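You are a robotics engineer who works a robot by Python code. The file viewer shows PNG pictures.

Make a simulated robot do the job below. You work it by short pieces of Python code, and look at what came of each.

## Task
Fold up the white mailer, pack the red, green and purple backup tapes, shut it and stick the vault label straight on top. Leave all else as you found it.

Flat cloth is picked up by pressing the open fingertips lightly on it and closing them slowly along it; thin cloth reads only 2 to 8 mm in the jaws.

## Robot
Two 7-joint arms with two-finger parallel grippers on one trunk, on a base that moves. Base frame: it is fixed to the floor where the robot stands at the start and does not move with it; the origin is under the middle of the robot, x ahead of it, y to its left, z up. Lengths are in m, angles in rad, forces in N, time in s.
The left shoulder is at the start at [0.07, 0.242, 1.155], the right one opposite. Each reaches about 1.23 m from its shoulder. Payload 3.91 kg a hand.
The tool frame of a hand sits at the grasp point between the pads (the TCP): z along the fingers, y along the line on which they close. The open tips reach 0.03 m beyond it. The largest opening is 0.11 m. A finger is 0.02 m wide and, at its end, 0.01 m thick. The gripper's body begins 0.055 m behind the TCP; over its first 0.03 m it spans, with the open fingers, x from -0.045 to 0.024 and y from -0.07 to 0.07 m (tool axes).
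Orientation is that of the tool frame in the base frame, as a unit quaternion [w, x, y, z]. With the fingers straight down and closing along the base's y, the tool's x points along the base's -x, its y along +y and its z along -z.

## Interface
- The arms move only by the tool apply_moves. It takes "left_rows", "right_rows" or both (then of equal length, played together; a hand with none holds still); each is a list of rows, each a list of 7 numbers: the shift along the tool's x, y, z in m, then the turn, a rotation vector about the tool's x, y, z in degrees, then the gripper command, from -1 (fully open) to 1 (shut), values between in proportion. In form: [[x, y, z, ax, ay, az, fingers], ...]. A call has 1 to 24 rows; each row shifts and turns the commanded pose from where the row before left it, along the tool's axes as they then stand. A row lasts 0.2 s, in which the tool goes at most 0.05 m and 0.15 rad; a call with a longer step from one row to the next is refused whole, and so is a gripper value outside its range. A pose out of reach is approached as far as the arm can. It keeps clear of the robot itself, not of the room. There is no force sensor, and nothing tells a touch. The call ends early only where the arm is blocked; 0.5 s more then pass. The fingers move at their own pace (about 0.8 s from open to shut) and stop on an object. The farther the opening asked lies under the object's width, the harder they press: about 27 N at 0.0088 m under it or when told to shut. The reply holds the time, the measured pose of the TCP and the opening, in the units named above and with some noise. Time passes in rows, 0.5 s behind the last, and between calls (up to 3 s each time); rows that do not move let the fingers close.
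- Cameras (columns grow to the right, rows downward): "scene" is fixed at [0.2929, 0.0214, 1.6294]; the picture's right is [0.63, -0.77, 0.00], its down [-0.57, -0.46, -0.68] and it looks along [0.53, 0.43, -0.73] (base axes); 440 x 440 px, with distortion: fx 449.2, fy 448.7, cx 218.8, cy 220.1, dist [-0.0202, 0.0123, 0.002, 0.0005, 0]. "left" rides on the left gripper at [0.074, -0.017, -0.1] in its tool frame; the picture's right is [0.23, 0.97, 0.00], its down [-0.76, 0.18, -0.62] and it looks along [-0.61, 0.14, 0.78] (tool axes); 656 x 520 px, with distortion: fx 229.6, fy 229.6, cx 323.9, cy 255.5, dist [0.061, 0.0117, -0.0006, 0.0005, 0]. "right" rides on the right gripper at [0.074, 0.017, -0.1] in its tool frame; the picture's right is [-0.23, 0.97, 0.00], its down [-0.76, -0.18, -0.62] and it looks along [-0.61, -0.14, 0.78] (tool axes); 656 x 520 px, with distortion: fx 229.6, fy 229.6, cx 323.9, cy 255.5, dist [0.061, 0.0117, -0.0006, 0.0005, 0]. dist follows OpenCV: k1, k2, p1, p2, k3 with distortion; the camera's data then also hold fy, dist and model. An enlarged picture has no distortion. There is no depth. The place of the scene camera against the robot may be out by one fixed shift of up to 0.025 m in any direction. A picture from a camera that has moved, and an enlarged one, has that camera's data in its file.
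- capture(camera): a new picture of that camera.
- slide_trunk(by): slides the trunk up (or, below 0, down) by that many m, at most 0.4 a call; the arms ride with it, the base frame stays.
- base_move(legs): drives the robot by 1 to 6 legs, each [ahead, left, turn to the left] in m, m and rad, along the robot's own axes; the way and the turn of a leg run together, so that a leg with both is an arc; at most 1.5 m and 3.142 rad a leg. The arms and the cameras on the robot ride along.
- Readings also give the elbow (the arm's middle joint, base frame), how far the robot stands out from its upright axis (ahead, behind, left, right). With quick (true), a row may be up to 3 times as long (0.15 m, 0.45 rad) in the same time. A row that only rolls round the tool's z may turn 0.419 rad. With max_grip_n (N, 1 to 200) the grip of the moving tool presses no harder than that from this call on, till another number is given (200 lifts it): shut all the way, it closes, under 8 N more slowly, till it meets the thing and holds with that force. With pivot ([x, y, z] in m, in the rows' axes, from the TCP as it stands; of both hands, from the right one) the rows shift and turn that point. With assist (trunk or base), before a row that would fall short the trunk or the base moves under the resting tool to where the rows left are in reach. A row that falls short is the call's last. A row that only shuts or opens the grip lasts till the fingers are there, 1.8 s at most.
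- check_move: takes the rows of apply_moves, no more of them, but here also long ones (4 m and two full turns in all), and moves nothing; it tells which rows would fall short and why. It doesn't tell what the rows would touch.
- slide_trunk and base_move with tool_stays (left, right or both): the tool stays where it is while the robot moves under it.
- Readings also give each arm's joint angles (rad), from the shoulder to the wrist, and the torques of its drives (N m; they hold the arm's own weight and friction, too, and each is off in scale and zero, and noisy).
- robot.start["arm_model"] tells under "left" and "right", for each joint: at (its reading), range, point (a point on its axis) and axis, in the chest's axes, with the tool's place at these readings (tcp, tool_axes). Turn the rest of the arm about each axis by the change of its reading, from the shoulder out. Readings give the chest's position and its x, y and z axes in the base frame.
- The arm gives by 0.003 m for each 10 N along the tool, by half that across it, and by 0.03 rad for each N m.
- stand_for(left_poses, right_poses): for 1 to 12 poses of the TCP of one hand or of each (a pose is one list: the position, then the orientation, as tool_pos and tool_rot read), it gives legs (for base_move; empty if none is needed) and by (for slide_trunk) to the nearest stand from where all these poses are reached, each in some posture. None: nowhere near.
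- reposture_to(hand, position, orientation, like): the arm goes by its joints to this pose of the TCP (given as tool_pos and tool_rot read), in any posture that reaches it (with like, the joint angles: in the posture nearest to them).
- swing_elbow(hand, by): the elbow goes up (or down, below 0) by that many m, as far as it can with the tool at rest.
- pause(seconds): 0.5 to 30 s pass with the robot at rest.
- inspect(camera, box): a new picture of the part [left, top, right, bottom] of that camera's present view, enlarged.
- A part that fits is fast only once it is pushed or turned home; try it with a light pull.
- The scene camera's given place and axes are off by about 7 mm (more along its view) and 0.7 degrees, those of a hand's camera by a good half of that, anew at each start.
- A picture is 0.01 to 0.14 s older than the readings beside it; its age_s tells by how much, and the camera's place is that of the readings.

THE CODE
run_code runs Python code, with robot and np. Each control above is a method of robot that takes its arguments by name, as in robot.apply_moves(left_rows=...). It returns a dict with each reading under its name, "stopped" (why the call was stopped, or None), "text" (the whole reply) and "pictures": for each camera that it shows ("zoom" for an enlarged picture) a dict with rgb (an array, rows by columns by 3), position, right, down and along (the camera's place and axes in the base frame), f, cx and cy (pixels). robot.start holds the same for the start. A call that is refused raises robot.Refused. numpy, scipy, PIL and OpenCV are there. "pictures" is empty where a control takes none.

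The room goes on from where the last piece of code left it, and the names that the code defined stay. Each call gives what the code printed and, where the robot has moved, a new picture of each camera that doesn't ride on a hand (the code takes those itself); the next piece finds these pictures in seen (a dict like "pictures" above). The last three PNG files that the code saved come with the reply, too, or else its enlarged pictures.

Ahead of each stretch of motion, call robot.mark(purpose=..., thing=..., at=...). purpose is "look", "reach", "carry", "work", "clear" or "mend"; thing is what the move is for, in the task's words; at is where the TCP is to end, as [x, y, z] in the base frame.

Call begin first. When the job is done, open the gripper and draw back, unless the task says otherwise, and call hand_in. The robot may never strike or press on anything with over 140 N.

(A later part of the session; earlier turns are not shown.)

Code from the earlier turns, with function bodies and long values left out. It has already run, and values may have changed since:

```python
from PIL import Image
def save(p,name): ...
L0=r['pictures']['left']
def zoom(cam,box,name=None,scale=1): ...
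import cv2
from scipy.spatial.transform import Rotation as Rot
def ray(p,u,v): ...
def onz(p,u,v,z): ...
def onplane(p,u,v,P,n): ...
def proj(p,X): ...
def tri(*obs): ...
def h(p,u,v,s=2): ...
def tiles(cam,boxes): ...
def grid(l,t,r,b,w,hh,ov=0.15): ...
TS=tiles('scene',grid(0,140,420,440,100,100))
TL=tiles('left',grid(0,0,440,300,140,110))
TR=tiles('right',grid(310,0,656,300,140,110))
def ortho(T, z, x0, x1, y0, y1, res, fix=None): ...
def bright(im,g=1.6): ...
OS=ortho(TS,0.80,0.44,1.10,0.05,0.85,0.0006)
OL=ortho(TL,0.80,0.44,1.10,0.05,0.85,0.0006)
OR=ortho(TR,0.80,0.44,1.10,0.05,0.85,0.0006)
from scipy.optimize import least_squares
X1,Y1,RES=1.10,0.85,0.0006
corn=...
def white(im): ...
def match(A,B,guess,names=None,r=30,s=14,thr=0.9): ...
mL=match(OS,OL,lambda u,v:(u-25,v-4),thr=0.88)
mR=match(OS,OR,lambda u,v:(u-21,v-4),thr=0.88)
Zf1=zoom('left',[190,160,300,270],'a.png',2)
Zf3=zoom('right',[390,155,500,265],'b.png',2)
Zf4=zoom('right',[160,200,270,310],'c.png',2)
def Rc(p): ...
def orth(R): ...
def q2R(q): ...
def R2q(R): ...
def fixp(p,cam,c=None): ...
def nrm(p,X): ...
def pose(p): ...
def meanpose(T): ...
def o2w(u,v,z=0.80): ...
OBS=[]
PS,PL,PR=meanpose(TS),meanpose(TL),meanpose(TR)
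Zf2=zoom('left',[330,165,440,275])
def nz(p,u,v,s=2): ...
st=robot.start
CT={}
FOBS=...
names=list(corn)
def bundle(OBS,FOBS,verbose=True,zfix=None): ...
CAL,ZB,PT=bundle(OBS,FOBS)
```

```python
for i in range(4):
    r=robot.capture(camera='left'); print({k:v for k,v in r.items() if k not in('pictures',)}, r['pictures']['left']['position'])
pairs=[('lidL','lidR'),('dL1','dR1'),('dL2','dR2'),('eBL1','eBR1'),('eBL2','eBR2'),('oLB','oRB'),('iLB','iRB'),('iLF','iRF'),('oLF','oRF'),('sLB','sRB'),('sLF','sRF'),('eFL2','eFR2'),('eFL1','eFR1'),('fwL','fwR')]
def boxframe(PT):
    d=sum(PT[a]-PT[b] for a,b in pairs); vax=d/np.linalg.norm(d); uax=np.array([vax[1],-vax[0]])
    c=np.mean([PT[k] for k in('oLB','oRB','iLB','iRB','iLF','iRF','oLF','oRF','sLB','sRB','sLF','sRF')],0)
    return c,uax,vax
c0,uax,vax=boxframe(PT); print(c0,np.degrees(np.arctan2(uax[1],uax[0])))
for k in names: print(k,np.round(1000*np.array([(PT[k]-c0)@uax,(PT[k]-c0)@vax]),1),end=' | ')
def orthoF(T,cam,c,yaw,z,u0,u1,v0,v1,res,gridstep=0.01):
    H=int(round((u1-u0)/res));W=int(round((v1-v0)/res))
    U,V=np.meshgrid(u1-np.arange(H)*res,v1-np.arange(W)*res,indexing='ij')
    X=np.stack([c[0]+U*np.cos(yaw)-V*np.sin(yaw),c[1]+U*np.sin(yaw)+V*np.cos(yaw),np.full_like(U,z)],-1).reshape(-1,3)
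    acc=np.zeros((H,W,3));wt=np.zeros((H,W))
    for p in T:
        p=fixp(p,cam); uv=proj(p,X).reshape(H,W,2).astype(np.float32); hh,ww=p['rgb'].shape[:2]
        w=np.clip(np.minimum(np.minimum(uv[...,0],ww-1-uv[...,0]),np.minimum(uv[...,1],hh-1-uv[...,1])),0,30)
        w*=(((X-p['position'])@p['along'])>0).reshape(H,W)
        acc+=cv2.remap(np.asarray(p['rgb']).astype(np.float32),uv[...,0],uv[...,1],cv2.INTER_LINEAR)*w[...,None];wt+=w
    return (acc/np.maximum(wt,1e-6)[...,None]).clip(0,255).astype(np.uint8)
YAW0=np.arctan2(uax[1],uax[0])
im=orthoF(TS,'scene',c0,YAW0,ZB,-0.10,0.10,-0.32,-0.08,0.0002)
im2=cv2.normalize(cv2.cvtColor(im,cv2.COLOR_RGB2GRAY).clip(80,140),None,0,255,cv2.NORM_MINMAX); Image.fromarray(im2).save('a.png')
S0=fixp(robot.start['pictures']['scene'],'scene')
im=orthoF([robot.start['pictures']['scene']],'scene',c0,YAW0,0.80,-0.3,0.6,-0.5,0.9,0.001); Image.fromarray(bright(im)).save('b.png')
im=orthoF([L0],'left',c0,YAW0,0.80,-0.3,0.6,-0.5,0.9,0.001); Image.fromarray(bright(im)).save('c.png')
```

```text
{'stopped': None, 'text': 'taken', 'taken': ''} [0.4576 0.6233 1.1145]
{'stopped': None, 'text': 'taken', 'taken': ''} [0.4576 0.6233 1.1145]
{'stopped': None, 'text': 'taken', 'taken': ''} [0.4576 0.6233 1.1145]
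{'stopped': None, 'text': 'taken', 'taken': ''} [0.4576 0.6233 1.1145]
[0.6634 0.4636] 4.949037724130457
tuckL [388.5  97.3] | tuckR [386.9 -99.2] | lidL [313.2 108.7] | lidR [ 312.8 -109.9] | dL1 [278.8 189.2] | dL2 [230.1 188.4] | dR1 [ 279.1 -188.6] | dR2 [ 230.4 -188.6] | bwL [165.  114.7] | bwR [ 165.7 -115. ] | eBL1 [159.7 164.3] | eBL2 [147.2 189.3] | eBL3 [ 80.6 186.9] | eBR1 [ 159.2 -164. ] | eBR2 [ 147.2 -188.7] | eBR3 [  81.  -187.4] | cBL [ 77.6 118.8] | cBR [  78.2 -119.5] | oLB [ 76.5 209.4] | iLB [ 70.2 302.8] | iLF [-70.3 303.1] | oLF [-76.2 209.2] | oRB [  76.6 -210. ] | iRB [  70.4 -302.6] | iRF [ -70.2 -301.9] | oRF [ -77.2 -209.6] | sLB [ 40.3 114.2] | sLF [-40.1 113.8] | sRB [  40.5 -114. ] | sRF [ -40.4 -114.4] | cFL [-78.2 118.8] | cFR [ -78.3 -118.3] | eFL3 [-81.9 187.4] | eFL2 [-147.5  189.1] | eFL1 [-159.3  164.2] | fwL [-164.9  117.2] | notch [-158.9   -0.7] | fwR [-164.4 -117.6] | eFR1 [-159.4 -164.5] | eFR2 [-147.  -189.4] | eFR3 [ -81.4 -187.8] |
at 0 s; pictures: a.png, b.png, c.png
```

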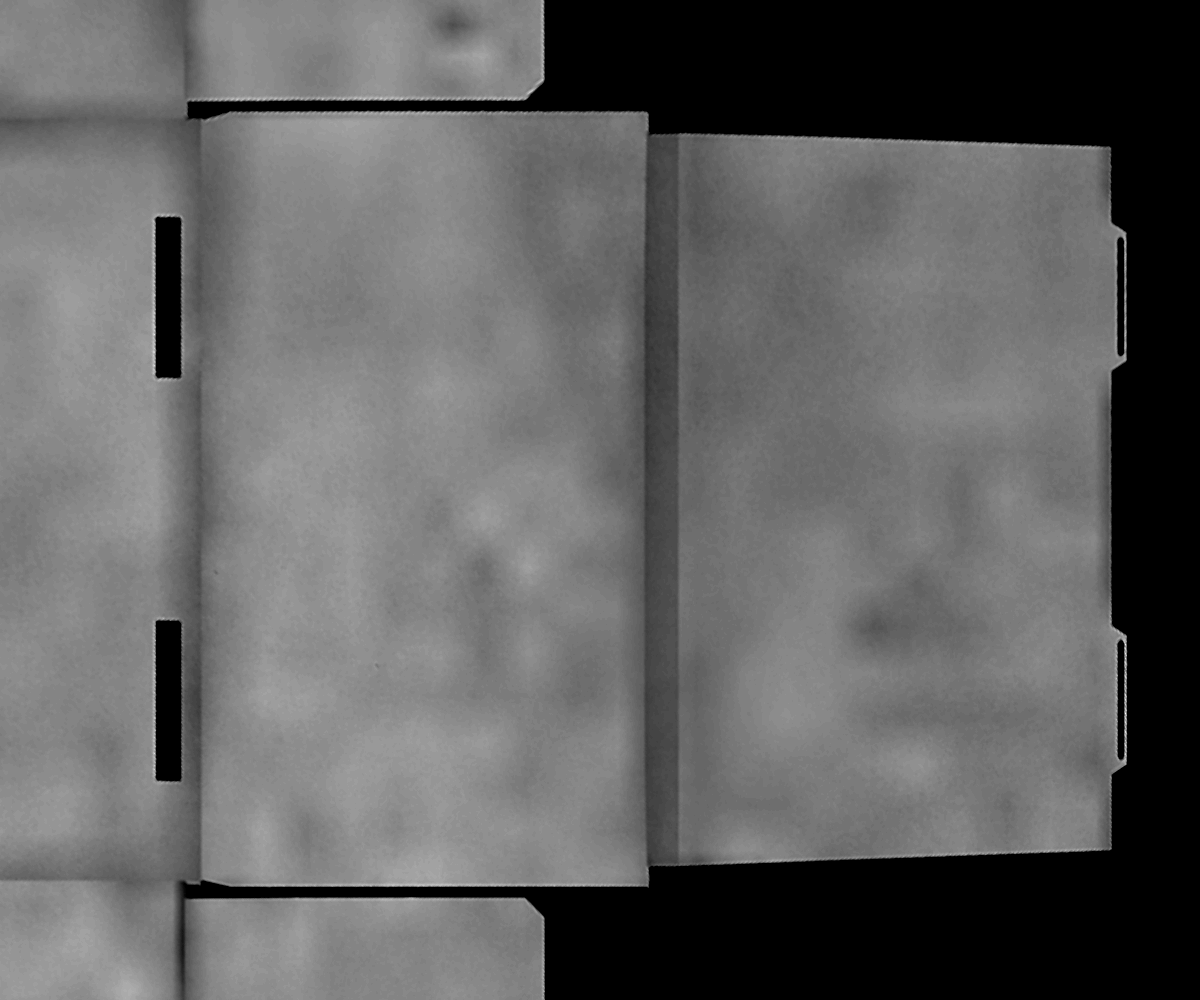

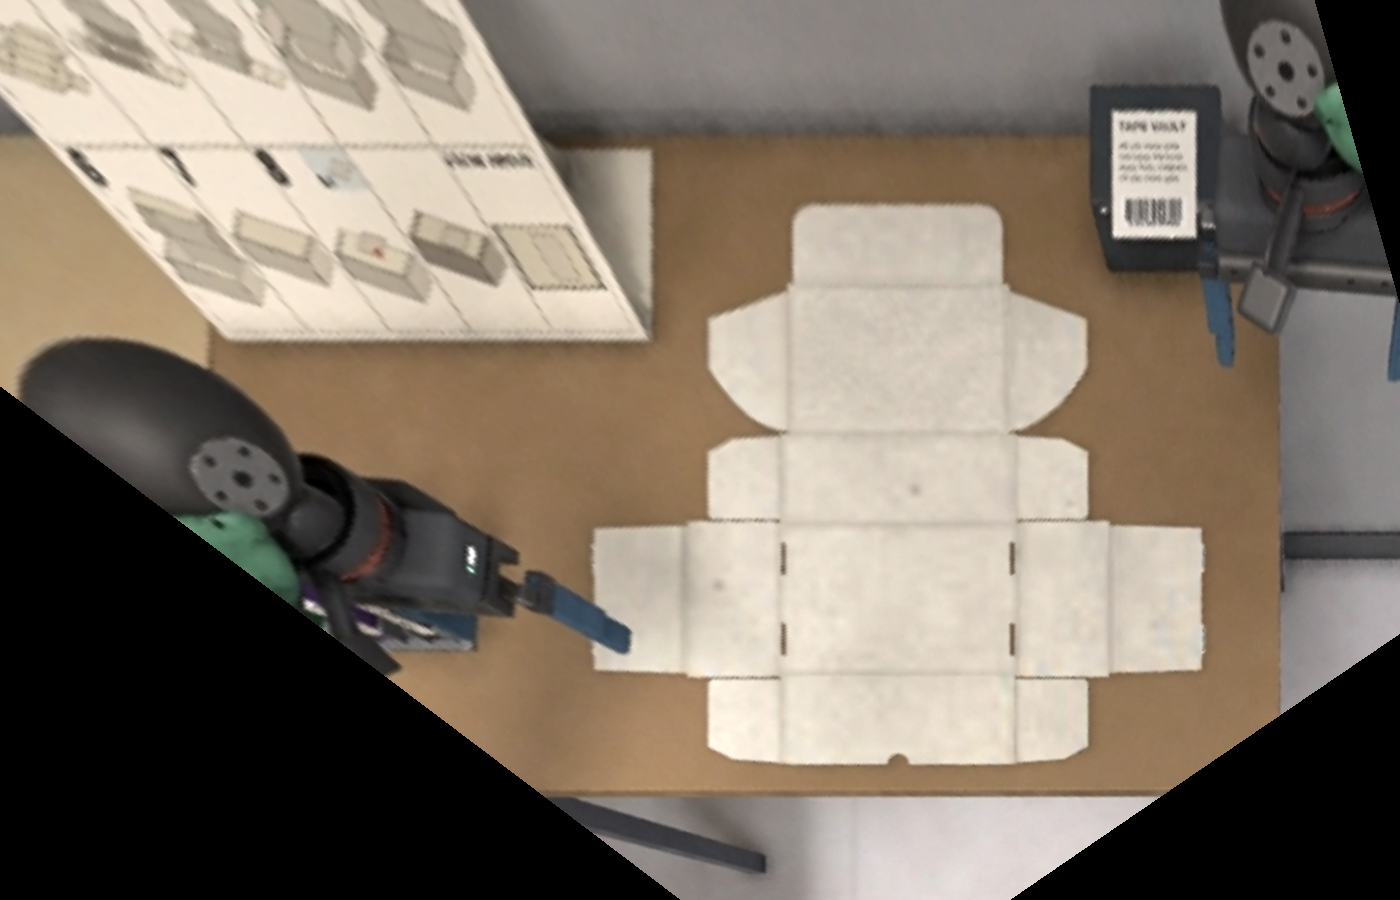

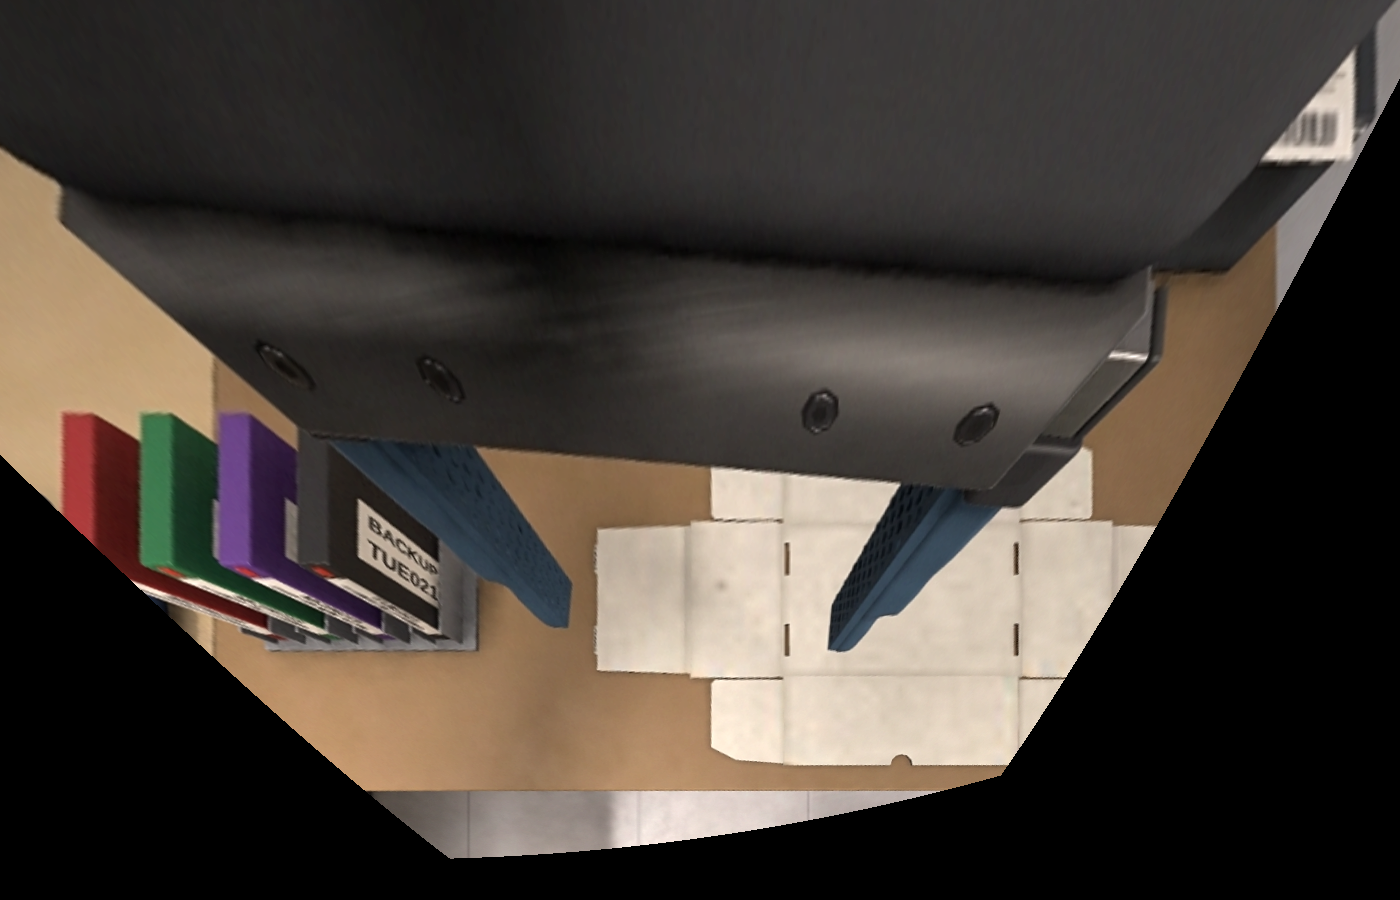

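```python
AM=robot.start['arm_model']
def fk(hand,q):
    m=AM[hand]; R=np.eye(3); t=np.zeros(3); P=[];A=[]
    for i in range(7):
        a=np.array(m['axis'][i]);a=a/np.linalg.norm(a); p=np.array(m['point'][i])
        P.append(R@p+t);A.append(R@a)
        Ri=Rot.from_rotvec(a*(q[i]-m['at'][i])).as_matrix(); t=R@(p-Ri@p)+t; R=R@Ri
    return R@np.array(m['tcp'])+t, R@orth(np.array(m['tool_axes']).T), np.array(P),np.array(A)
def ik(hand,p,R,q0,it=150,null=0.15):
    rg=np.array(AM[hand]['range']); q=np.array(q0,float); mid=rg.mean(1); half=(rg[:,1]-rg[:,0])/2
    for k in range(it):
        x,Rx,P,A=fk(hand,q); e=np.r_[p-x,0.3*Rot.from_matrix(R@Rx.T).as_rotvec()]
        J=np.r_[np.cross(A,x-P).T,0.3*A.T]; Jp=J.T@np.linalg.inv(J@J.T+1e-4*np.eye(6))
        g=-((q-mid)/half)**5*null*(k<it-15)
        dq=Jp@e+(np.eye(7)-Jp@J)@g; dq*=min(1,0.25/np.abs(dq).max()); q=np.clip(q+dq,rg[:,0],rg[:,1])
    x,Rx,P,A=fk(hand,q)
    return q,np.linalg.norm(p-x)+0.3*np.linalg.norm(Rot.from_matrix(R@Rx.T).as_rotvec()),np.minimum(q-rg[:,0],rg[:,1]-q).min(),P
RD=np.diag([-1.,1,-1])
def Rx(a): return Rot.from_euler('x',a,degrees=True).as_matrix()
def Ry(a): return Rot.from_euler('y',a,degrees=True).as_matrix()
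def Rz(a): return Rot.from_euler('z',a,degrees=True).as_matrix()
def ori(psi=0,back=0,left=0):
    # box frame; back: hand leans toward robot (deg), left: hand leans to the left
    return Rx(-left)@Ry(-back)@Rz(psi)@RD
keys={'left':[((-0.02,0.065,0.025),ori(0,40)),((0,0.065,0.03),ori(0,0)),((0,0.29,0.03),ori(0,0,4)),((0,0.12,0.15),ori(0,10,-10)),((0.01,0.6,0.09),ori(90,0,60)),((0.01,0.6,0.09),ori(-90,0,60)),((0.0,0.0,0.04),ori(-90,0,-30)),((0.0,0.0,0.04),ori(90,0,-30))],
'right':[((0.375,-0.03,0.03),ori(90,-4)),((0.34,-0.03,0.06),ori(90,-30)),((0.2,-0.05,0.25),ori(90,-10)),((-0.08,-0.05,0.24),ori(90,30)),((-0.15,-0.06,0.03),ori(90,4)),((-0.03,-0.08,0.09),ori(90,0,-20)),((0,-0.29,0.03),ori(0,0,-4)),((0.3,-0.265,0.07),ori(90,75)),((-0.07,0,0.1),ori(90,75))]}
for ub,dz in((-0.60,0.0),(-0.60,0.12),(-0.60,0.22),(-0.56,0.22),(-0.64,0.12)):
    print('stand',ub,dz)
    ch=np.array([ub+0.009,0.005,1.155+dz-0.80])
    for hand in keys:
        q=AM[hand]['at']; out=[]
        for p,R in keys[hand]:
            q,e,mg,P=ik(hand,np.array(p)-ch,R,q); out.append('%s%.2f/w%.2f'%('!' if e>0.003 else '',mg,(P[3]+ch)[2]))
        print('  ',hand,out)
```

```text
stand -0.6 0.0
   left ['0.15/w0.14', '0.40/w0.29', '0.34/w0.28', '0.27/w0.43', '0.27/w0.32', '0.41/w0.15', '0.37/w0.43', '!0.00/w0.55']
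   right ['!0.00/w0.29', '!0.00/w0.25', '!0.00/w0.31', '0.03/w0.59', '0.08/w0.40', '!0.00/w0.37', '0.34/w0.29', '!0.00/w0.41', '0.03/w0.58']
stand -0.6 0.12
   left ['0.28/w0.02', '0.49/w0.30', '0.44/w0.32', '0.32/w0.44', '0.55/w0.28', '!0.00/w0.55', '!0.00/w-0.01', '!0.00/w-0.01']
   right ['!0.00/w0.35', '!0.00/w0.33', '!0.00/w0.41', '0.03/w0.65', '0.19/w0.45', '!0.00/w0.66', '0.43/w0.35', '!0.00/w0.54', '!0.00/w0.53']
stand -0.6 0.22
   left ['0.43/w0.08', '0.59/w0.32', '0.55/w0.36', '0.39/w0.44', '0.49/w0.30', '0.45/w0.28', '0.36/w0.43', '0.00/w0.27']
   right ['!0.00/w0.40', '!0.00/w0.39', '!0.00/w0.50', '0.09/w0.66', '0.25/w0.48', '0.00/w0.66', '0.55/w0.41', '!0.00/w0.58', '!0.00/w0.54']
stand -0.56 0.22
   left ['0.37/w0.07', '0.53/w0.31', '0.48/w0.36', '0.32/w0.44', '0.52/w0.31', '0.46/w0.29', '0.36/w0.43', '!0.00/w0.26']
   right ['!0.00/w0.41', '!0.00/w0.38', '!0.00/w0.50', '0.03/w0.66', '0.26/w0.46', '0.05/w0.63', '0.47/w0.40', '!0.00/w0.58', '!0.00/w0.52']
stand -0.64 0.12
   left ['0.35/w0.05', '0.57/w0.31', '0.52/w0.32', '0.40/w0.44', '0.47/w0.25', '0.42/w0.22', '0.36/w0.43', '!0.00/w0.28']
   right ['!0.00/w0.35', '!0.00/w0.35', '!0.00/w0.42', '0.11/w0.65', '0.15/w0.47', '!0.00/w0.55', '0.52/w0.36', '!0.00/w0.54', '!0.00/w0.55']
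at 0 s; pictures: none, as the robot has not moved
```

```python
keys={'right':[((-0.01,-0.06,0.2),ori(0,20)),((-0.02,-0.06,0.025),ori(0,40)),((0,-0.06,0.03),ori(0,0)),((0,-0.29,0.03),ori(0,0,-4)),((0,-0.12,0.15),ori(0,10,10)),((0.1,-0.265,0.2),ori(-45,35)),((0.3,-0.265,0.07),ori(-90,70)),((-0.07,0,0.1),ori(-90,70))],
'left':[((0.2,0.1,0.2),ori(-45,0)),((0.375,0.03,0.03),ori(-90,-4)),((0.34,0.03,0.06),ori(-90,-25)),((0.2,0.05,0.25),ori(-90,-5)),((-0.08,0.05,0.24),ori(-90,30)),((-0.15,0.06,0.03),ori(-90,4)),((-0.03,0.08,0.09),ori(-90,0,20)),((0,0.29,0.03),ori(0,0,4)),((0,0.12,0.15),ori(0,10,-10))]}
for ub,dz in((-0.60,0.12),(-0.60,0.2),(-0.60,0.28),(-0.64,0.2)):
    print('stand',ub,dz)
    ch=np.array([ub+0.009,0.005,1.155+dz-0.80])
    for hand in keys:
        q=AM[hand]['at']; out=[]
        for p,R in keys[hand]:
            q,e,mg,P=ik(hand,np.array(p)-ch,R,q); out.append('%s%.2f/w%.2f'%('!' if e>0.003 else '',mg,(P[3]+ch)[2]))
            if (ub,dz)==(-0.60,0.2): print('     ',hand,np.round(q,2),np.round(P[3]+ch,2))
        print('  ',hand,out)
```

```text
stand -0.6 0.12
   right ['0.23/w0.47', '0.04/w0.34', '0.49/w0.34', '0.43/w0.35', '0.31/w0.46', '0.30/w0.40', '!0.00/w-0.03', '!0.00/w0.06']
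   left ['0.54/w0.45', '0.56/w0.32', '0.29/w0.35', '0.49/w0.49', '0.03/w0.51', '0.19/w0.28', '0.34/w0.29', '0.44/w0.32', '0.32/w0.44']
stand -0.6 0.2
      right [ 1.43  0.67 -1.83  2.24 -2.22  1.4  -1.46] [-0.09 -0.55  0.49]
      right [ 1.3   0.54 -2.17  2.12 -2.86  1.36 -1.1 ] [-0.07 -0.49  0.41]
      right [ 1.17  0.62 -1.78  1.93 -2.04  1.3  -1.73] [-0.11 -0.53  0.37]
      right [ 1.03  1.04 -1.6   1.99 -2.    1.19 -2.12] [-0.27 -0.69  0.4 ]
      right [ 1.42  0.7  -1.88  2.14 -2.08  1.46 -1.62] [-0.1  -0.56  0.48]
      right [ 1.12  1.05 -1.48  2.16 -2.5   1.22 -1.1 ] [-0.26 -0.69  0.43]
      right [ 0.29 -0.3   0.37  1.61 -2.86  0.67 -2.19] [-0.34 -0.1   0.07]
      right [-0.61 -0.4  -0.14  2.22 -2.86  0.49 -2.38] [-0.78 -0.02  0.13]
   right ['0.27/w0.49', '!0.00/w0.41', '0.58/w0.37', '0.53/w0.40', '0.37/w0.48', '0.36/w0.43', '!0.00/w0.07', '!0.00/w0.13']
      left [ 1.37  0.59 -1.61  1.64  1.4  -1.43  0.28] [-0.07  0.51  0.47]
      left [ 1.16  0.12 -1.41  0.71  1.27 -1.39 -0.98] [-0.03  0.27  0.35]
      left [ 1.21  0.02 -1.49  0.49  1.54 -1.69 -1.1 ] [-0.02  0.22  0.38]
      left [ 1.47  0.51 -1.66  1.59  1.57 -1.48 -0.48] [-0.04  0.47  0.51]
      left [ 1.42  0.64 -1.83  2.43  0.73 -1.59  0.29] [-0.08  0.54  0.48]
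      left [ 0.92  0.68 -1.68  2.22  0.79 -1.48  0.03] [-0.18  0.56  0.29]
      left [ 0.88  0.8  -1.38  2.09  1.13 -1.2  -0.34] [-0.22  0.61  0.31]
      left [ 0.81  1.02 -1.34  1.98  1.09 -1.29  0.97] [-0.3   0.69  0.35]
      left [ 1.3   0.71 -1.75  2.14  1.02 -1.54  1.48] [-0.11  0.57  0.44]
   left ['0.58/w0.47', '0.52/w0.35', '0.32/w0.38', '0.53/w0.51', '0.08/w0.48', '0.30/w0.29', '0.42/w0.31', '0.53/w0.35', '0.38/w0.44']
stand -0.6 0.28
   right ['0.35/w0.50', '!0.00/w0.49', '0.69/w0.40', '0.64/w0.44', '0.46/w0.50', '0.24/w0.46', '0.00/w0.13', '!0.00/w0.20']
   left ['0.61/w0.49', '0.39/w0.39', '!0.00/w0.44', '!0.00/w1.12', '!0.00/w1.12', '!0.00/w1.12', '!0.00/w1.12', '!0.00/w1.12', '!0.00/w1.12']
stand -0.64 0.2
   right ['0.35/w0.49', '!0.00/w0.39', '0.66/w0.38', '0.61/w0.40', '0.46/w0.48', '0.40/w0.43', '!0.00/w0.08', '!0.00/w0.10']
   left ['0.57/w0.46', '0.29/w0.37', '!0.29/w0.38', '0.52/w0.51', '0.15/w0.47', '0.36/w0.30', '0.50/w0.31', '0.61/w0.35', '0.46/w0.44']
at 0 s; pictures: none, as the robot has not moved
```

```python
from scipy.spatial.transform import Slerp
from scipy.interpolate import PchipInterpolator
ZT=0.800
BOX={'c':c0.copy(),'yaw':float(YAW0)}
def RB(): return Rz(np.degrees(BOX['yaw']))
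def W(p): return RB()@np.asarray(p,float)+np.r_[BOX['c'],ZT]
def Bx(P): return (np.asarray(P,float)-np.r_[BOX['c'],ZT])@RB()
CMD={};GR={'left':-1.0,'right':-1.0};LAST={}
def meas(hand,r=None):
    r=r or LAST['r']; return np.array(r[hand+'_tool_pos']),q2R(r[hand+'_tool_rot'])
def sync(r,hands=('left','right')):
    LAST['r']=r
    for hd in hands: CMD[hd]=meas(hd,r)
def gcmd(w): return float(np.clip(1-2*w/0.11,-1,1))
def report(r):
    LAST['r']=r
    if r['stopped']: print('STOPPED',r['stopped'])
    for hd in('left','right'):
        p,R=meas(hd,r); pc,Rcm=CMD[hd]
        print(hd,'box',Bx(p),'err mm',np.round(1000*RB().T@(p-pc),1),'rot',np.round(np.degrees(RB().T@Rot.from_matrix(R@Rcm.T).as_rotvec()),1),'w',r[hd+'_width'],'q',np.round(r[hd+'_joint angles'],2),'elb',np.round(Bx(r[hd+'_elbow']),2))
sync(robot.start)
robot.mark(purpose='reach',thing='white mailer',at=[float(x) for x in W((-0.02,-0.06,0.03))])
r=robot.slide_trunk(by=0.16,tool_stays='left'); sync(r); print(r['text'])
# right pose, relative to the robot, that lies over the mailer once the base stands square to it
pr=np.array([0.60-0.07,-0.12,ZT+0.27]); Rr=ori(0,20)
ch=np.array(r['chest position'])
q,e,mg,P=ik('right',pr-ch,Rr,[1.3,0.7,-1.75,2.1,1.0,-1.4,1.3]); print(q,e,mg,P[3]+ch)
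qR_like=q
```

```text
clock: 3.0
left_tool_pos: [0.5301, 0.642, 1.0132]
left_tool_rot: [-0.001, -0.001, 1.0, 0.0]
left_width: 0.1099
left_joint angles: [-0.288, 1.143, 0.386, 2.042, 1.225, -1.806, 0.286]
left_joint torques: [15.32, 41.75, 12.86, 7.04, 0.46, -0.71, -0.31]
left_elbow: [0.0414, 0.7432, 1.1039]
right_tool_pos: [0.752, 0.0591, 1.2305]
right_tool_rot: [-0.001, -0.001, 1.0, 0.0]
right_width: 0.1101
right_joint angles: [1.487, 0.361, -1.257, 1.7, -1.62, 1.861, -1.822]
right_joint torques: [53.27, -0.46, 18.45, -3.21, 0.47, 0.01, 0.45]
right_elbow: [0.59, -0.4027, 1.2855]
trunk travel left (down, up): [-0.76, 0.18]
robot x, y, heading: [-0.0005, 0.0001, -0.002]
stands out: [0.807, 0.27, 0.835, 0.48]
chest position: [0.0094, 0.0053, 1.3145]
chest axes: [[1.0, 0.0, -0.0078], [0.0, 1.0, -0.004], [0.0078, 0.004, 1.0]]
[ 1.5219  0.8365 -1.7047  2.4616  1.0768 -1.5193  1.6558] 3.7322951105290916e-16 0.05162133798317292 [ 0.4593 -0.6187  1.2923]
at 3 s; pictures: scene
```

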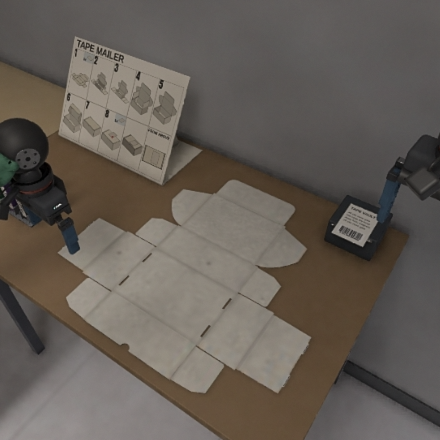

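```python
def grab(cam,box,w=140,hh=110):
    return tiles(cam,grid(*box,w,hh))
def matchview(T,cam,thr=0.95,s=14,show=None):
    # match the flat blank's corners of a new view against the scene mosaic
    im=ortho(T,ZB,0.44,1.10,0.05,0.85,RES,fix=lambda p:fixp(p,cam))
    ref=OSC
    a=white(ref);b=white(im);P=meanpose(T);Pf=fixp(P,cam);out=[];r=30;dd=[]
    for k in names:
        u=int(round((Y1-PT[k][1])/RES));v=int(round((X1-PT[k][0])/RES))
        fu=(Y1-PT[k][1])/RES-u;fv=(X1-PT[k][0])/RES-v
        if min(u,v)-r-s<0 or u+r+s>=b.shape[1] or v+r+s>=b.shape[0]: continue
        t=a[v-r:v+r+1,u-r:u+r+1]; w=b[v-r-s:v+r+s+1,u-r-s:u+r+s+1]
        if w.min()==0: continue
        m=cv2.matchTemplate(w,t,cv2.TM_CCOEFF_NORMED); j,i=np.unravel_index(m.argmax(),m.shape)
        if m[j,i]<thr or min(i,j)==0 or max(i,j)==2*s: continue
        di=0.5*(m[j,i-1]-m[j,i+1])/(m[j,i-1]-2*m[j,i]+m[j,i+1]); dj=0.5*(m[j-1,i]-m[j+1,i])/(m[j-1,i]-2*m[j,i]+m[j+1,i])
        X=o2w(u+fu-s+i+di,v+fv-s+j+dj,ZB); out.append((cam,P,k,nrm(Pf,X))); dd.append((k,np.round(1000*(X[:2]-PT[k]),1)))
    if show: Image.fromarray(bright(im)).save(show)
    print(cam,len(out),' '.join('%s%s'%(k,d) for k,d in dd))
    return out
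OSC=ortho(TS,ZB,0.44,1.10,0.05,0.85,RES,fix=lambda p:fixp(p,'scene'))
LABS=zoom('scene',[315,188,400,273],'a.png',2)
TR1=grab('right',(310,0,656,300)); OBS+=matchview(TR1,'right')
TL1=grab('left',(0,0,440,300)); OBS+=matchview(TL1,'left')
pr=np.array([0.62,-0.12,ZT+0.30]); Rr=ori(0,15)
q,e,mg,P=ik('right',pr-ch,Rr,qR_like); print(q,e,mg)
r=robot.reposture_to(hand='right',position=[float(x) for x in pr],orientation=[float(x) for x in R2q(Rr)],like=[float(x) for x in q]); print(r['text']); sync(r)
```

```text
right 12 tuckL[-0.6  5.2] lidL[-0.8  4.9] lidR[-0.7  3.5] dR2[-1.1  3. ] bwR[-1.3  3.1] eBR1[-1.3  3.5] eBR2[-1.4  2.9] eBR3[-1.7  2.7] cBR[-1.7  3. ] oRB[-1.7  2.4] iRB[-1.7  2. ] sRB[-2.  3.]
left 19 eBL3[-1.1  1.3] eBR3[-0.9  2. ] cBL[-1.2  2. ] oLB[-1.2  1.7] iLB[-1.1  1.1] iLF[-0.9  1. ] oLF[-0.9  1.7] oRB[-1.1  2.7] sLB[-1.1  1.4] sLF[-1.   1.3] sRB[-0.9  1.7] sRF[-0.9  1.7] cFL[-1.1  2.1] cFR[-0.8  1.8] eFL3[-1.   1.2] eFL2[-0.7  1.1] eFL1[-1.1  0.1] fwL[-0.7  1.2] notch[-0.7  1.3]
[ 1.5924  0.8113 -1.6752  2.251   1.2728 -1.4665  1.4636] 5.046524975666741e-16 0.2622665330536287
clock: 9.5
left_tool_pos: [0.5286, 0.6412, 1.0122]
left_tool_rot: [-0.001, -0.001, 1.0, -0.001]
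left_width: 0.1099
left_joint angles: [-0.286, 1.147, 0.384, 2.037, 1.229, -1.806, 0.283]
left_joint torques: [14.73, 41.47, 12.86, 6.97, 0.36, -0.63, -0.3]
left_elbow: [0.0454, 0.7423, 1.1038]
right_tool_pos: [0.6202, -0.1199, 1.1004]
right_tool_rot: [0.131, -0.002, 0.991, -0.001]
right_width: 0.1101
right_joint angles: [1.557, 0.822, -1.616, 2.271, 1.26, -1.501, 1.459]
right_joint torques: [39.73, -0.9, 17.57, -3.21, -0.08, -0.03, 0.33]
right_elbow: [0.4636, -0.6126, 1.3089]
trunk travel left (down, up): [-0.76, 0.18]
robot x, y, heading: [-0.0005, 0.0001, -0.002]
stands out: [0.648, 0.27, 0.834, 0.691]
chest position: [0.0086, 0.0017, 1.3131]
chest axes: [[1.0, 0.0, -0.0066], [0.0, 1.0, -0.0024], [0.0066, 0.0024, 1.0]]
at 10 s; pictures: scene, a.png
```

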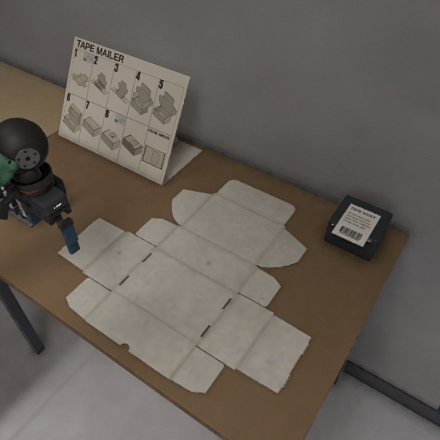

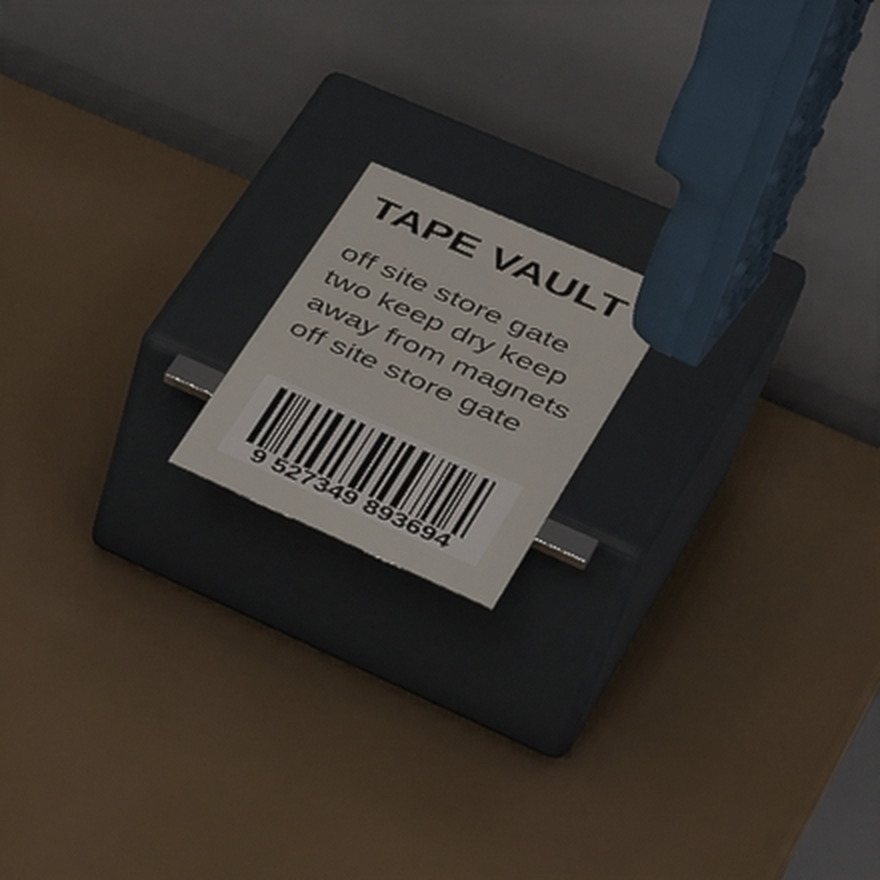

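```python
LABS=zoom('scene',[315,188,400,273])
TR2=grab('right',(310,0,656,320)); OBS+=matchview(TR2,'right')
tgt=W((-0.60,0.0,0))[:2]; th=BOX['yaw']+0.002
d=Rz(np.degrees(0.002))[:2,:2]@(tgt-np.array([-0.0005,0.0001]))
V=np.array([[np.sin(th)/th,-(1-np.cos(th))/th],[(1-np.cos(th))/th,np.sin(th)/th]]); a,l=np.linalg.solve(V,d); print(a,l,th)
r=robot.base_move(legs=[[float(a),float(l),float(th)]],tool_stays='left'); print(r['text']); sync(r); report(r)
```

```text
right 9 tuckR[-1.9  0.1] lidR[-2.1 -0.4] dR1[-1.7 -0.2] dR2[-2.1 -0.2] eBR1[-1.8 -0.2] eBR2[-1.7 -0.1] eBR3[-1.8 -0.2] oRB[-1.8 -0.6] iRB[-1.6 -0.2]
0.08348576501744044 0.40868850886493097 0.08837700309148329
clock: 18.3
left_tool_pos: [0.5348, 0.6371, 1.0139]
left_tool_rot: [-0.002, 0.004, 1.0, 0.001]
left_width: 0.1099
left_joint angles: [0.604, 0.81, -0.778, 2.457, 1.141, -2.016, 1.203]
left_joint torques: [28.82, 18.73, 8.1, 7.66, 0.35, -0.49, -0.33]
left_elbow: [0.3342, 1.0522, 1.008]
right_tool_pos: [0.6946, 0.3403, 1.1008]
right_tool_rot: [0.131, -0.04, 0.991, 0.005]
right_width: 0.1101
right_joint angles: [1.559, 0.82, -1.616, 2.274, 1.26, -1.504, 1.464]
right_joint torques: [39.96, -0.16, 14.39, -2.43, 0.01, 0.05, 0.52]
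right_elbow: [0.579, -0.16, 1.3094]
trunk travel left (down, up): [-0.76, 0.18]
robot x, y, heading: [0.0692, 0.4103, 0.074]
stands out: [0.648, 0.27, 0.713, 0.692]
chest position: [0.0796, 0.4154, 1.3146]
chest axes: [[0.9971, 0.0756, -0.0079], [-0.0756, 0.9971, -0.0007], [0.0078, 0.0013, 1.0]]
left box [-0.1132  0.184   0.2139] err mm [0. 0. 0.] rot [0. 0. 0.] w 0.1099 q [ 0.6   0.81 -0.78  2.46  1.14 -2.02  1.2 ] elb [-0.28  0.61  0.21]
right box [ 0.0204 -0.1255  0.3008] err mm [0. 0. 0.] rot [0. 0. 0.] w 0.1101 q [ 1.56  0.82 -1.62  2.27  1.26 -1.5   1.46] elb [-0.14 -0.61  0.51]
at 18 s; pictures: scene, 120_zoom.png, 121_zoom.png, 122_zoom.png
```

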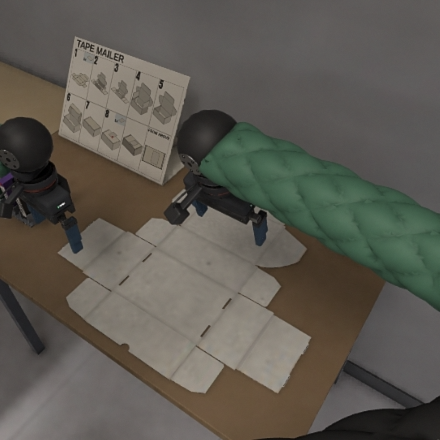

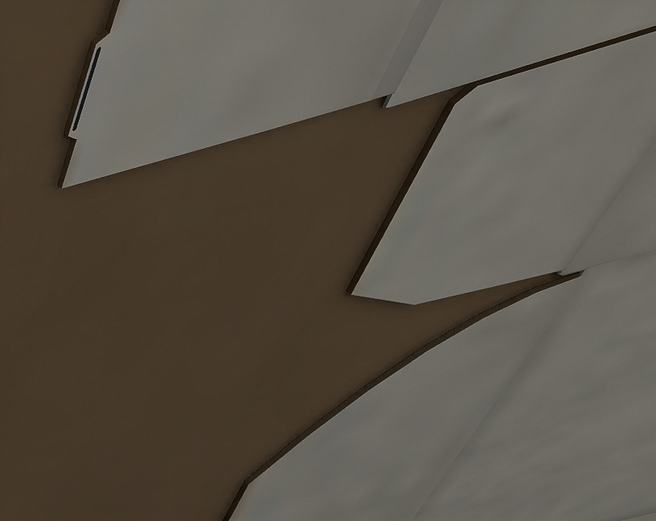

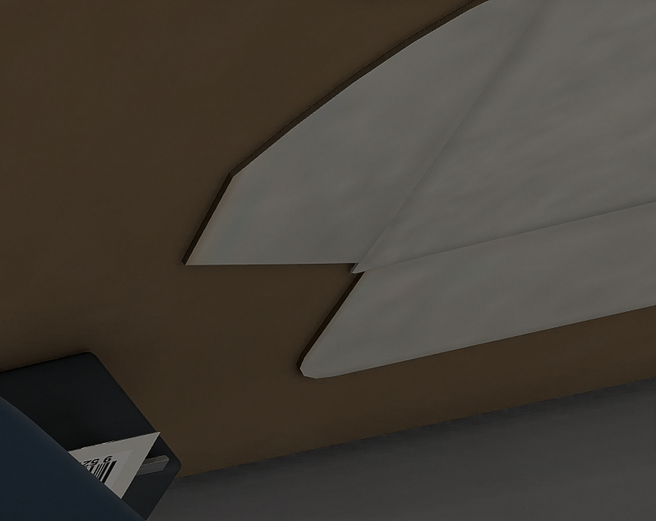

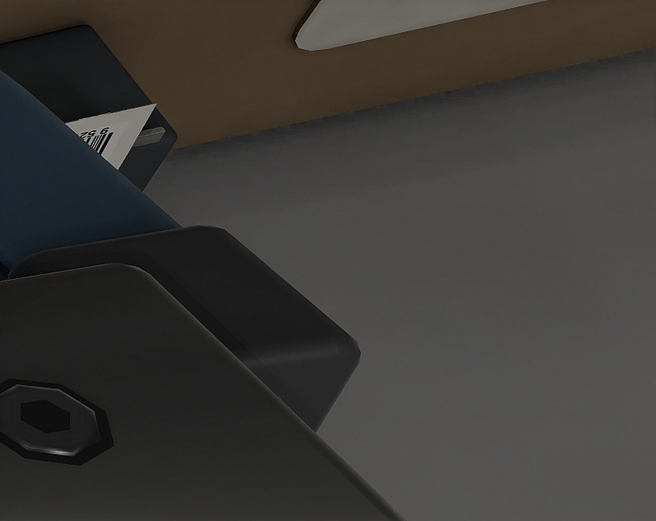

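```python
NPRE=len(OBS)
TR3=grab('right',(100,0,656,300)); o=matchview(TR3,'right',s=20,show='a.png'); OBS+=o
TL3=grab('left',(0,0,440,300)); o=matchview(TL3,'left',s=20); OBS+=o
TAPE3=zoom('left',[436,160,656,340],'b.png',2)
save(robot.capture(camera='left')['pictures']['left'],'c.png')
print(TL3[0]['position'],meas('left')[0]+meas('left')[1]@np.array([0.074,-0.017,-0.1]))
print(TR3[0]['position'],meas('right')[0]+meas('right')[1]@np.array([0.074,0.017,-0.1]))
```

```text
right 18 tuckR[2.8 2.6] lidR[2.2 2.5] dL1[2.4 4.3] dL2[2.1 4.1] dR1[2.1 1.8] dR2[2.1 1.9] bwL[1.6 3.5] bwR[1.6 2. ] eBL1[1.3 4.2] eBL2[1.2 4. ] eBR1[1.3 1.2] eBR2[1.4 1.7] eBR3[1.2 1.7] cBL[0.9 3.3] cBR[1.2 2. ] oRB[1.1 1.9] iRB[1.1 1.3] sRB[0.9 1.9]
left 19 eBL3[-2.8 -0.5] eBR3[-3.1 -0.3] cBL[-2.9  0.3] oLB[-2.8  0.1] iLB[-2.5 -1. ] iLF[-1.8 -0.3] oLF[-2.   0.1] oRB[-3.3  0.4] sLB[-2.6 -0.1] sLF[-2.5 -0. ] sRB[-2.9 -0.1] sRF[-2.6 -0.2] cFL[-2.4  0.7] cFR[-2.9  0.4] eFL3[-2.2  0. ] eFL2[-2.1  0.1] eFL1[-2.   0.8] fwL[-2.3  0.8] notch[-2.5 -0.1]
[0.462  0.6211 1.1148] [0.4611 0.6205 1.1142]
[0.5973 0.3509 1.1794] [0.5961 0.3494 1.1781]
at 18 s; pictures: a.png, b.png, c.png
```

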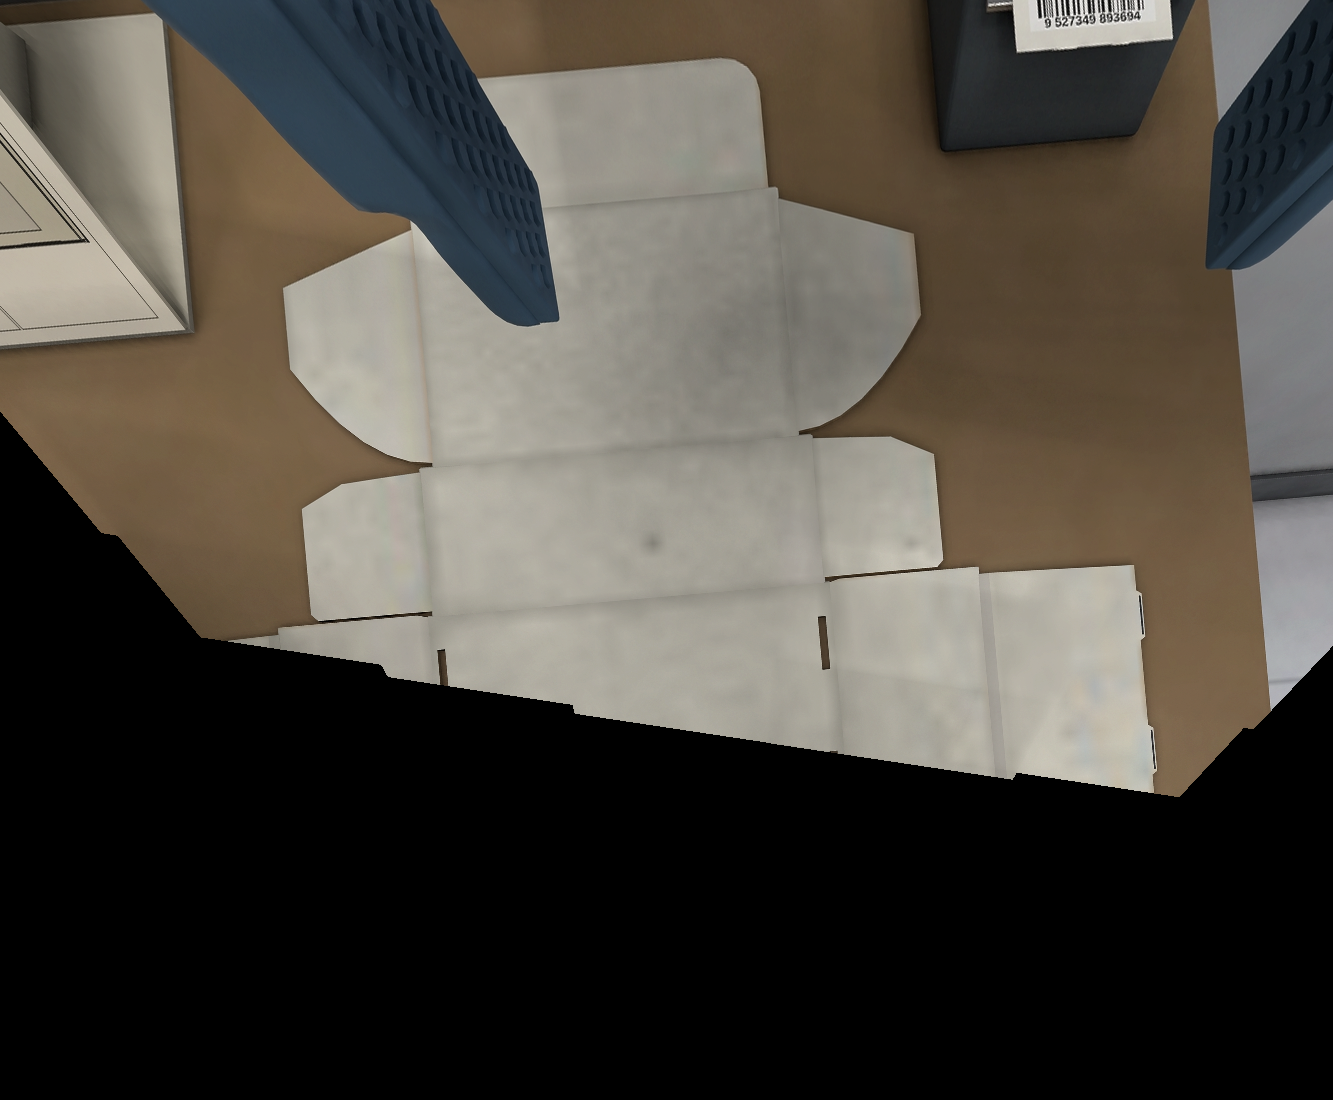

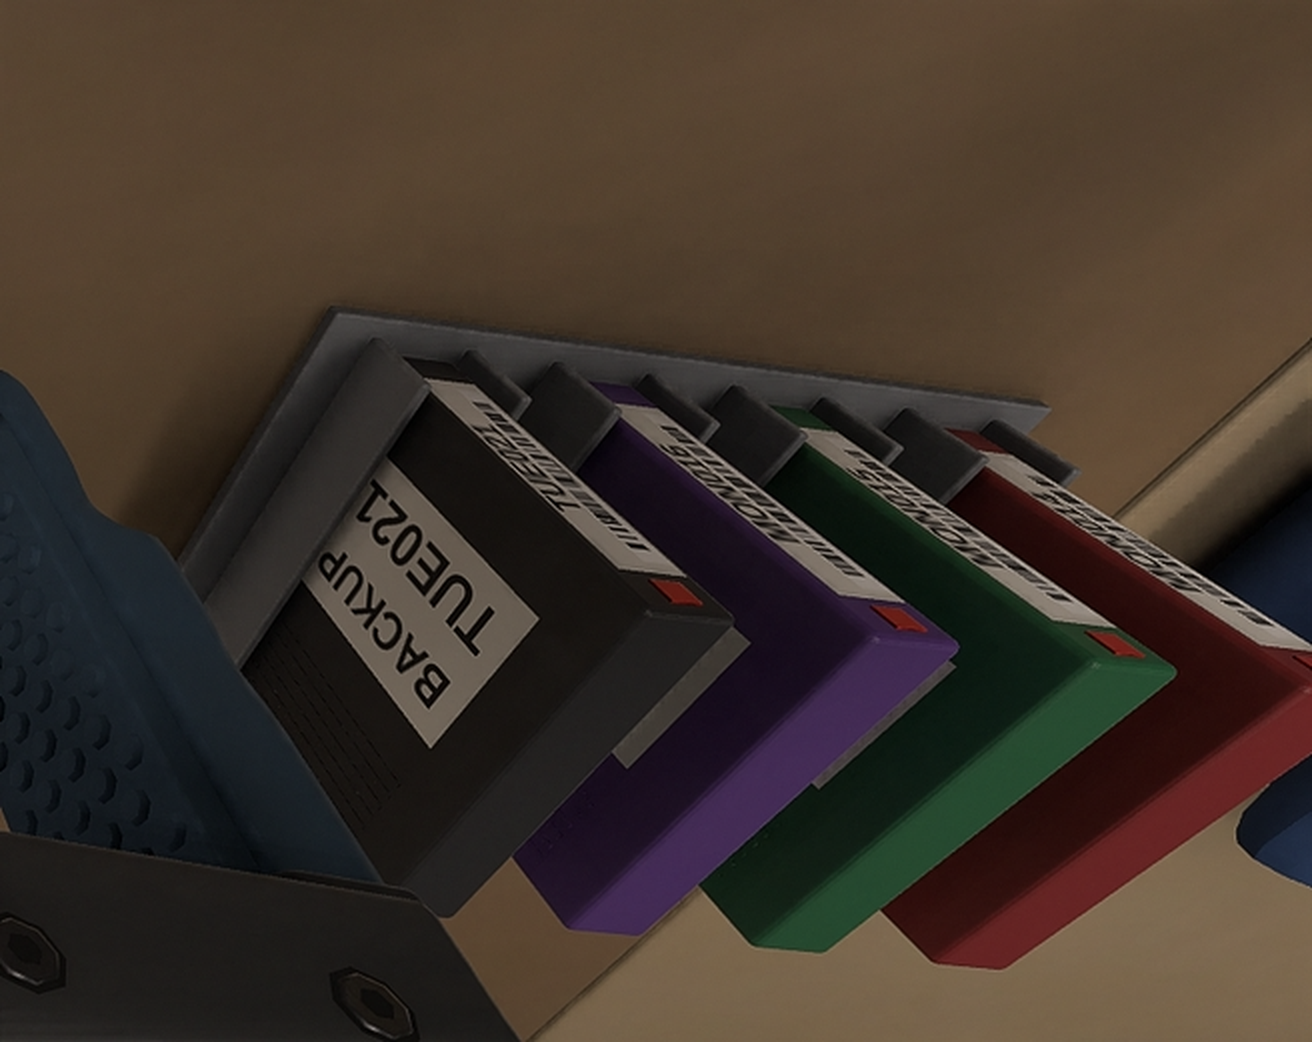

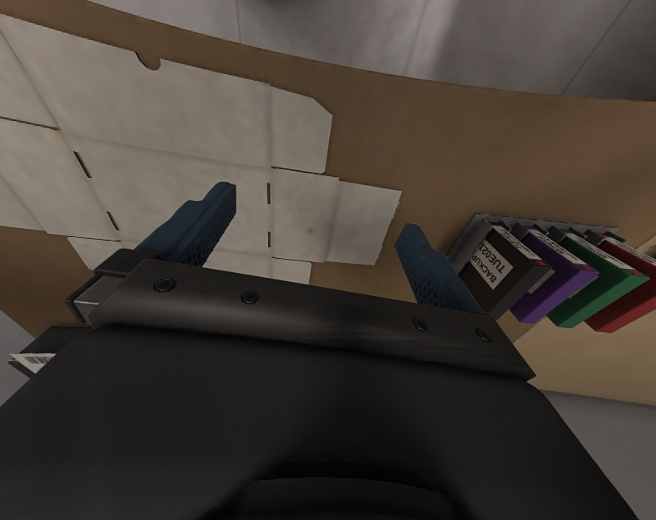

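```python
import inspect as _i
def bundle(OBS,FOBS,verbose=True,zfix=None):
    ids={k:i for i,k in enumerate(names)}
    views=[];vid=[]
    for cam,P,k,xy in OBS:
        for i,(c,Q) in enumerate(views):
            if Q is P: vid.append(i);break
        else: views.append((cam,P)); vid.append(len(views)-1)
    vid=np.array(vid); pid=np.array([ids[o[2]] for o in OBS]); XY=np.array([o[3] for o in OBS])
    x0=np.r_[CAL['scene'],CAL['left'],CAL['right'],ZB,0.01,0.055,0.03,np.zeros(6*len(views)),np.array([PT[k] for k in names]).ravel()]
    def res(x):
        C={'scene':x[0:6],'left':x[6:12],'right':x[12:18]}; z=x[18]; V=x[22:22+6*len(views)].reshape(-1,6); P2=x[22+6*len(views):].reshape(-1,2)
        X=np.c_[P2,np.full(len(P2),z)]; r=[]
        for i,(cam,P) in enumerate(views):
            m=vid==i; Q=fixp(P,cam,C[cam]+V[i]); d=np.linalg.norm(X[pid[m]]-Q['position'],axis=1)[:,None]
            r.append(((nrm(Q,X[pid[m]])-XY[m])*d/0.0002).ravel())
            r.append(V[i]/(np.array([.0015]*3+[.0009]*3) if cam!='scene' else 1e-5))
        for cam,(a,b),xy in FOBS:
            r.append((nrm(fixp(CT[cam],cam,C[cam]),[x[19]*a,x[20]*b,x[21]])-xy)/0.0012)
        r+= [C['scene']/np.array([.008]*3+[.015]*3),C['left']/np.array([.005]*3+[.004]*3),C['right']/np.array([.005]*3+[.004]*3),(x[19:22]-[.01,.055,.03])/[.001,.0005,.001]]
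        if zfix: r.append([(z-zfix[0])/zfix[1]])
        return np.concatenate(r)
    s=least_squares(res,x0,loss='soft_l1',x_scale='jac'); x=s.x
    cov=np.linalg.pinv(s.jac.T@s.jac); sd=np.sqrt(np.diag(cov))
    if verbose:
        print('cost',s.cost,len(s.fun)); 
        for i,c in enumerate(('scene','left','right')): print(c,x[6*i:6*i+6],sd[6*i:6*i+6])
        print('z',x[18],sd[18],'finger',x[19:22],'pt sd',sd[-2:])
        print(np.round(1000*x[22:22+6*len(views)].reshape(-1,6),1))
    return {'scene':x[0:6],'left':x[6:12],'right':x[12:18]},x[18],dict(zip(names,x[22+6*len(views):].reshape(-1,2)))
for cam,sg in(('left',-1),('right',1)):
    a=np.array([-0.6072,-sg*0.1422,0.7817]); rt=np.array([-sg*0.2278,0.9737,0]); a/=np.linalg.norm(a); rt-=a*(a@rt); rt/=np.linalg.norm(rt)
    CT[cam]=dict(position=np.array([0.0737,sg*0.017,-0.1]),right=rt,down=np.cross(a,rt),along=a)
CAL,ZB,PT=bundle(OBS,FOBS)
c0,uax,vax=boxframe(PT); YAW0=np.arctan2(uax[1],uax[0]); print(c0,np.degrees(YAW0))
BOX.update(c=c0.copy(),yaw=float(YAW0))
LOC={k:np.array([(PT[k]-c0)@uax,(PT[k]-c0)@vax]) for k in names}
for k in names: print(k,np.round(1000*LOC[k],1),end=' | ')
im=orthoF(TR2,'right',c0,YAW0,ZB,0.05,0.17,-0.32,-0.17,0.000125); Image.fromarray(bright(im,2.2)).save('a.png')
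print(Bx(fixp(TR2[0],'right')['position']))
im=orthoF(TS,'scene',c0,YAW0,ZB,0.06,0.42,-0.20,0.20,0.00033); Image.fromarray(cv2.normalize(cv2.cvtColor(im,cv2.COLOR_RGB2GRAY).clip(80,140),None,0,255,cv2.NORM_MINMAX)).save('b.png')
```

```text
cost 87.87570409903536 377
scene [ 0.0062  0.0025  0.0025 -0.0095 -0.0067 -0.0114] [0.001  0.0013 0.0009 0.0013 0.0013 0.0015]
left [-0.0004  0.003  -0.0061  0.0004  0.0025 -0.0033] [0.0018 0.0015 0.0011 0.0003 0.0007 0.0014]
right [-0.0003  0.0023  0.0058  0.0004  0.0014  0.0068] [0.0014 0.0013 0.0011 0.0002 0.0006 0.0014]
z 0.8019179794927628 0.001657605157383606 finger [0.0096 0.0551 0.0301] pt sd [0.0009 0.0005]
[[ 0.   0.   0.  -0.  -0.  -0. ]
 [ 0.8 -0.   0.5  0.9 -0.5 -0.4]
 [ 0.2  0.9  0.4  0.2  0.  -1. ]
 [-0.4 -1.1  0.1 -0.1  0.3  1.4]
 [ 0.4 -1.4  0.6 -0.1  0.1 -0.2]
 [-0.1  0.7  0.8  0.3  0.3 -0.2]
 [ 0.4 -0.5 -1.1 -0.6 -1.3  0.7]
 [-2.2  2.7 -0.9 -0.4  0.5  0.1]]
[0.6641 0.4641] 4.8655574971023805
tuckL [389.2  97.7] | tuckR [387.9 -99.2] | lidL [313.9 108.8] | lidR [ 313.5 -110.1] | dL1 [279.4 189.5] | dL2 [230.6 188.6] | dR1 [ 279.8 -188.9] | dR2 [ 230.9 -188.8] | bwL [165.3 114.9] | bwR [ 166.1 -115.2] | eBL1 [159.8 164.9] | eBL2 [147.4 189.7] | eBL3 [ 80.7 187. ] | eBR1 [ 159.5 -164.1] | eBR2 [ 147.5 -188.9] | eBR3 [  81.1 -187.7] | cBL [ 77.8 119.1] | cBR [  78.5 -119.6] | oLB [ 76.7 209.9] | iLB [ 70.4 303.1] | iLF [-70.4 303.2] | oLF [-76.3 209.5] | oRB [  76.8 -210.1] | iRB [  70.5 -303.1] | iRF [ -70.4 -302.3] | oRF [ -77.4 -209.8] | sLB [ 40.3 114.3] | sLF [-40.2 113.8] | sRB [  40.6 -114.2] | sRF [ -40.5 -114.4] | cFL [-78.4 119.3] | cFR [ -78.5 -118.2] | eFL3 [-82.1 187.5] | eFL2 [-147.7  189.2] | eFL1 [-159.5  164.3] | fwL [-165.1  117.4] | notch [-159.1   -0.6] | fwR [-164.7 -117.6] | eFR1 [-159.7 -164.6] |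 eFR2 [-147.3 -189.6] | eFR3 [ -81.5 -188. ] | [-0.184  -0.5532  0.3743]
at 18 s; pictures: a.png, b.png
```

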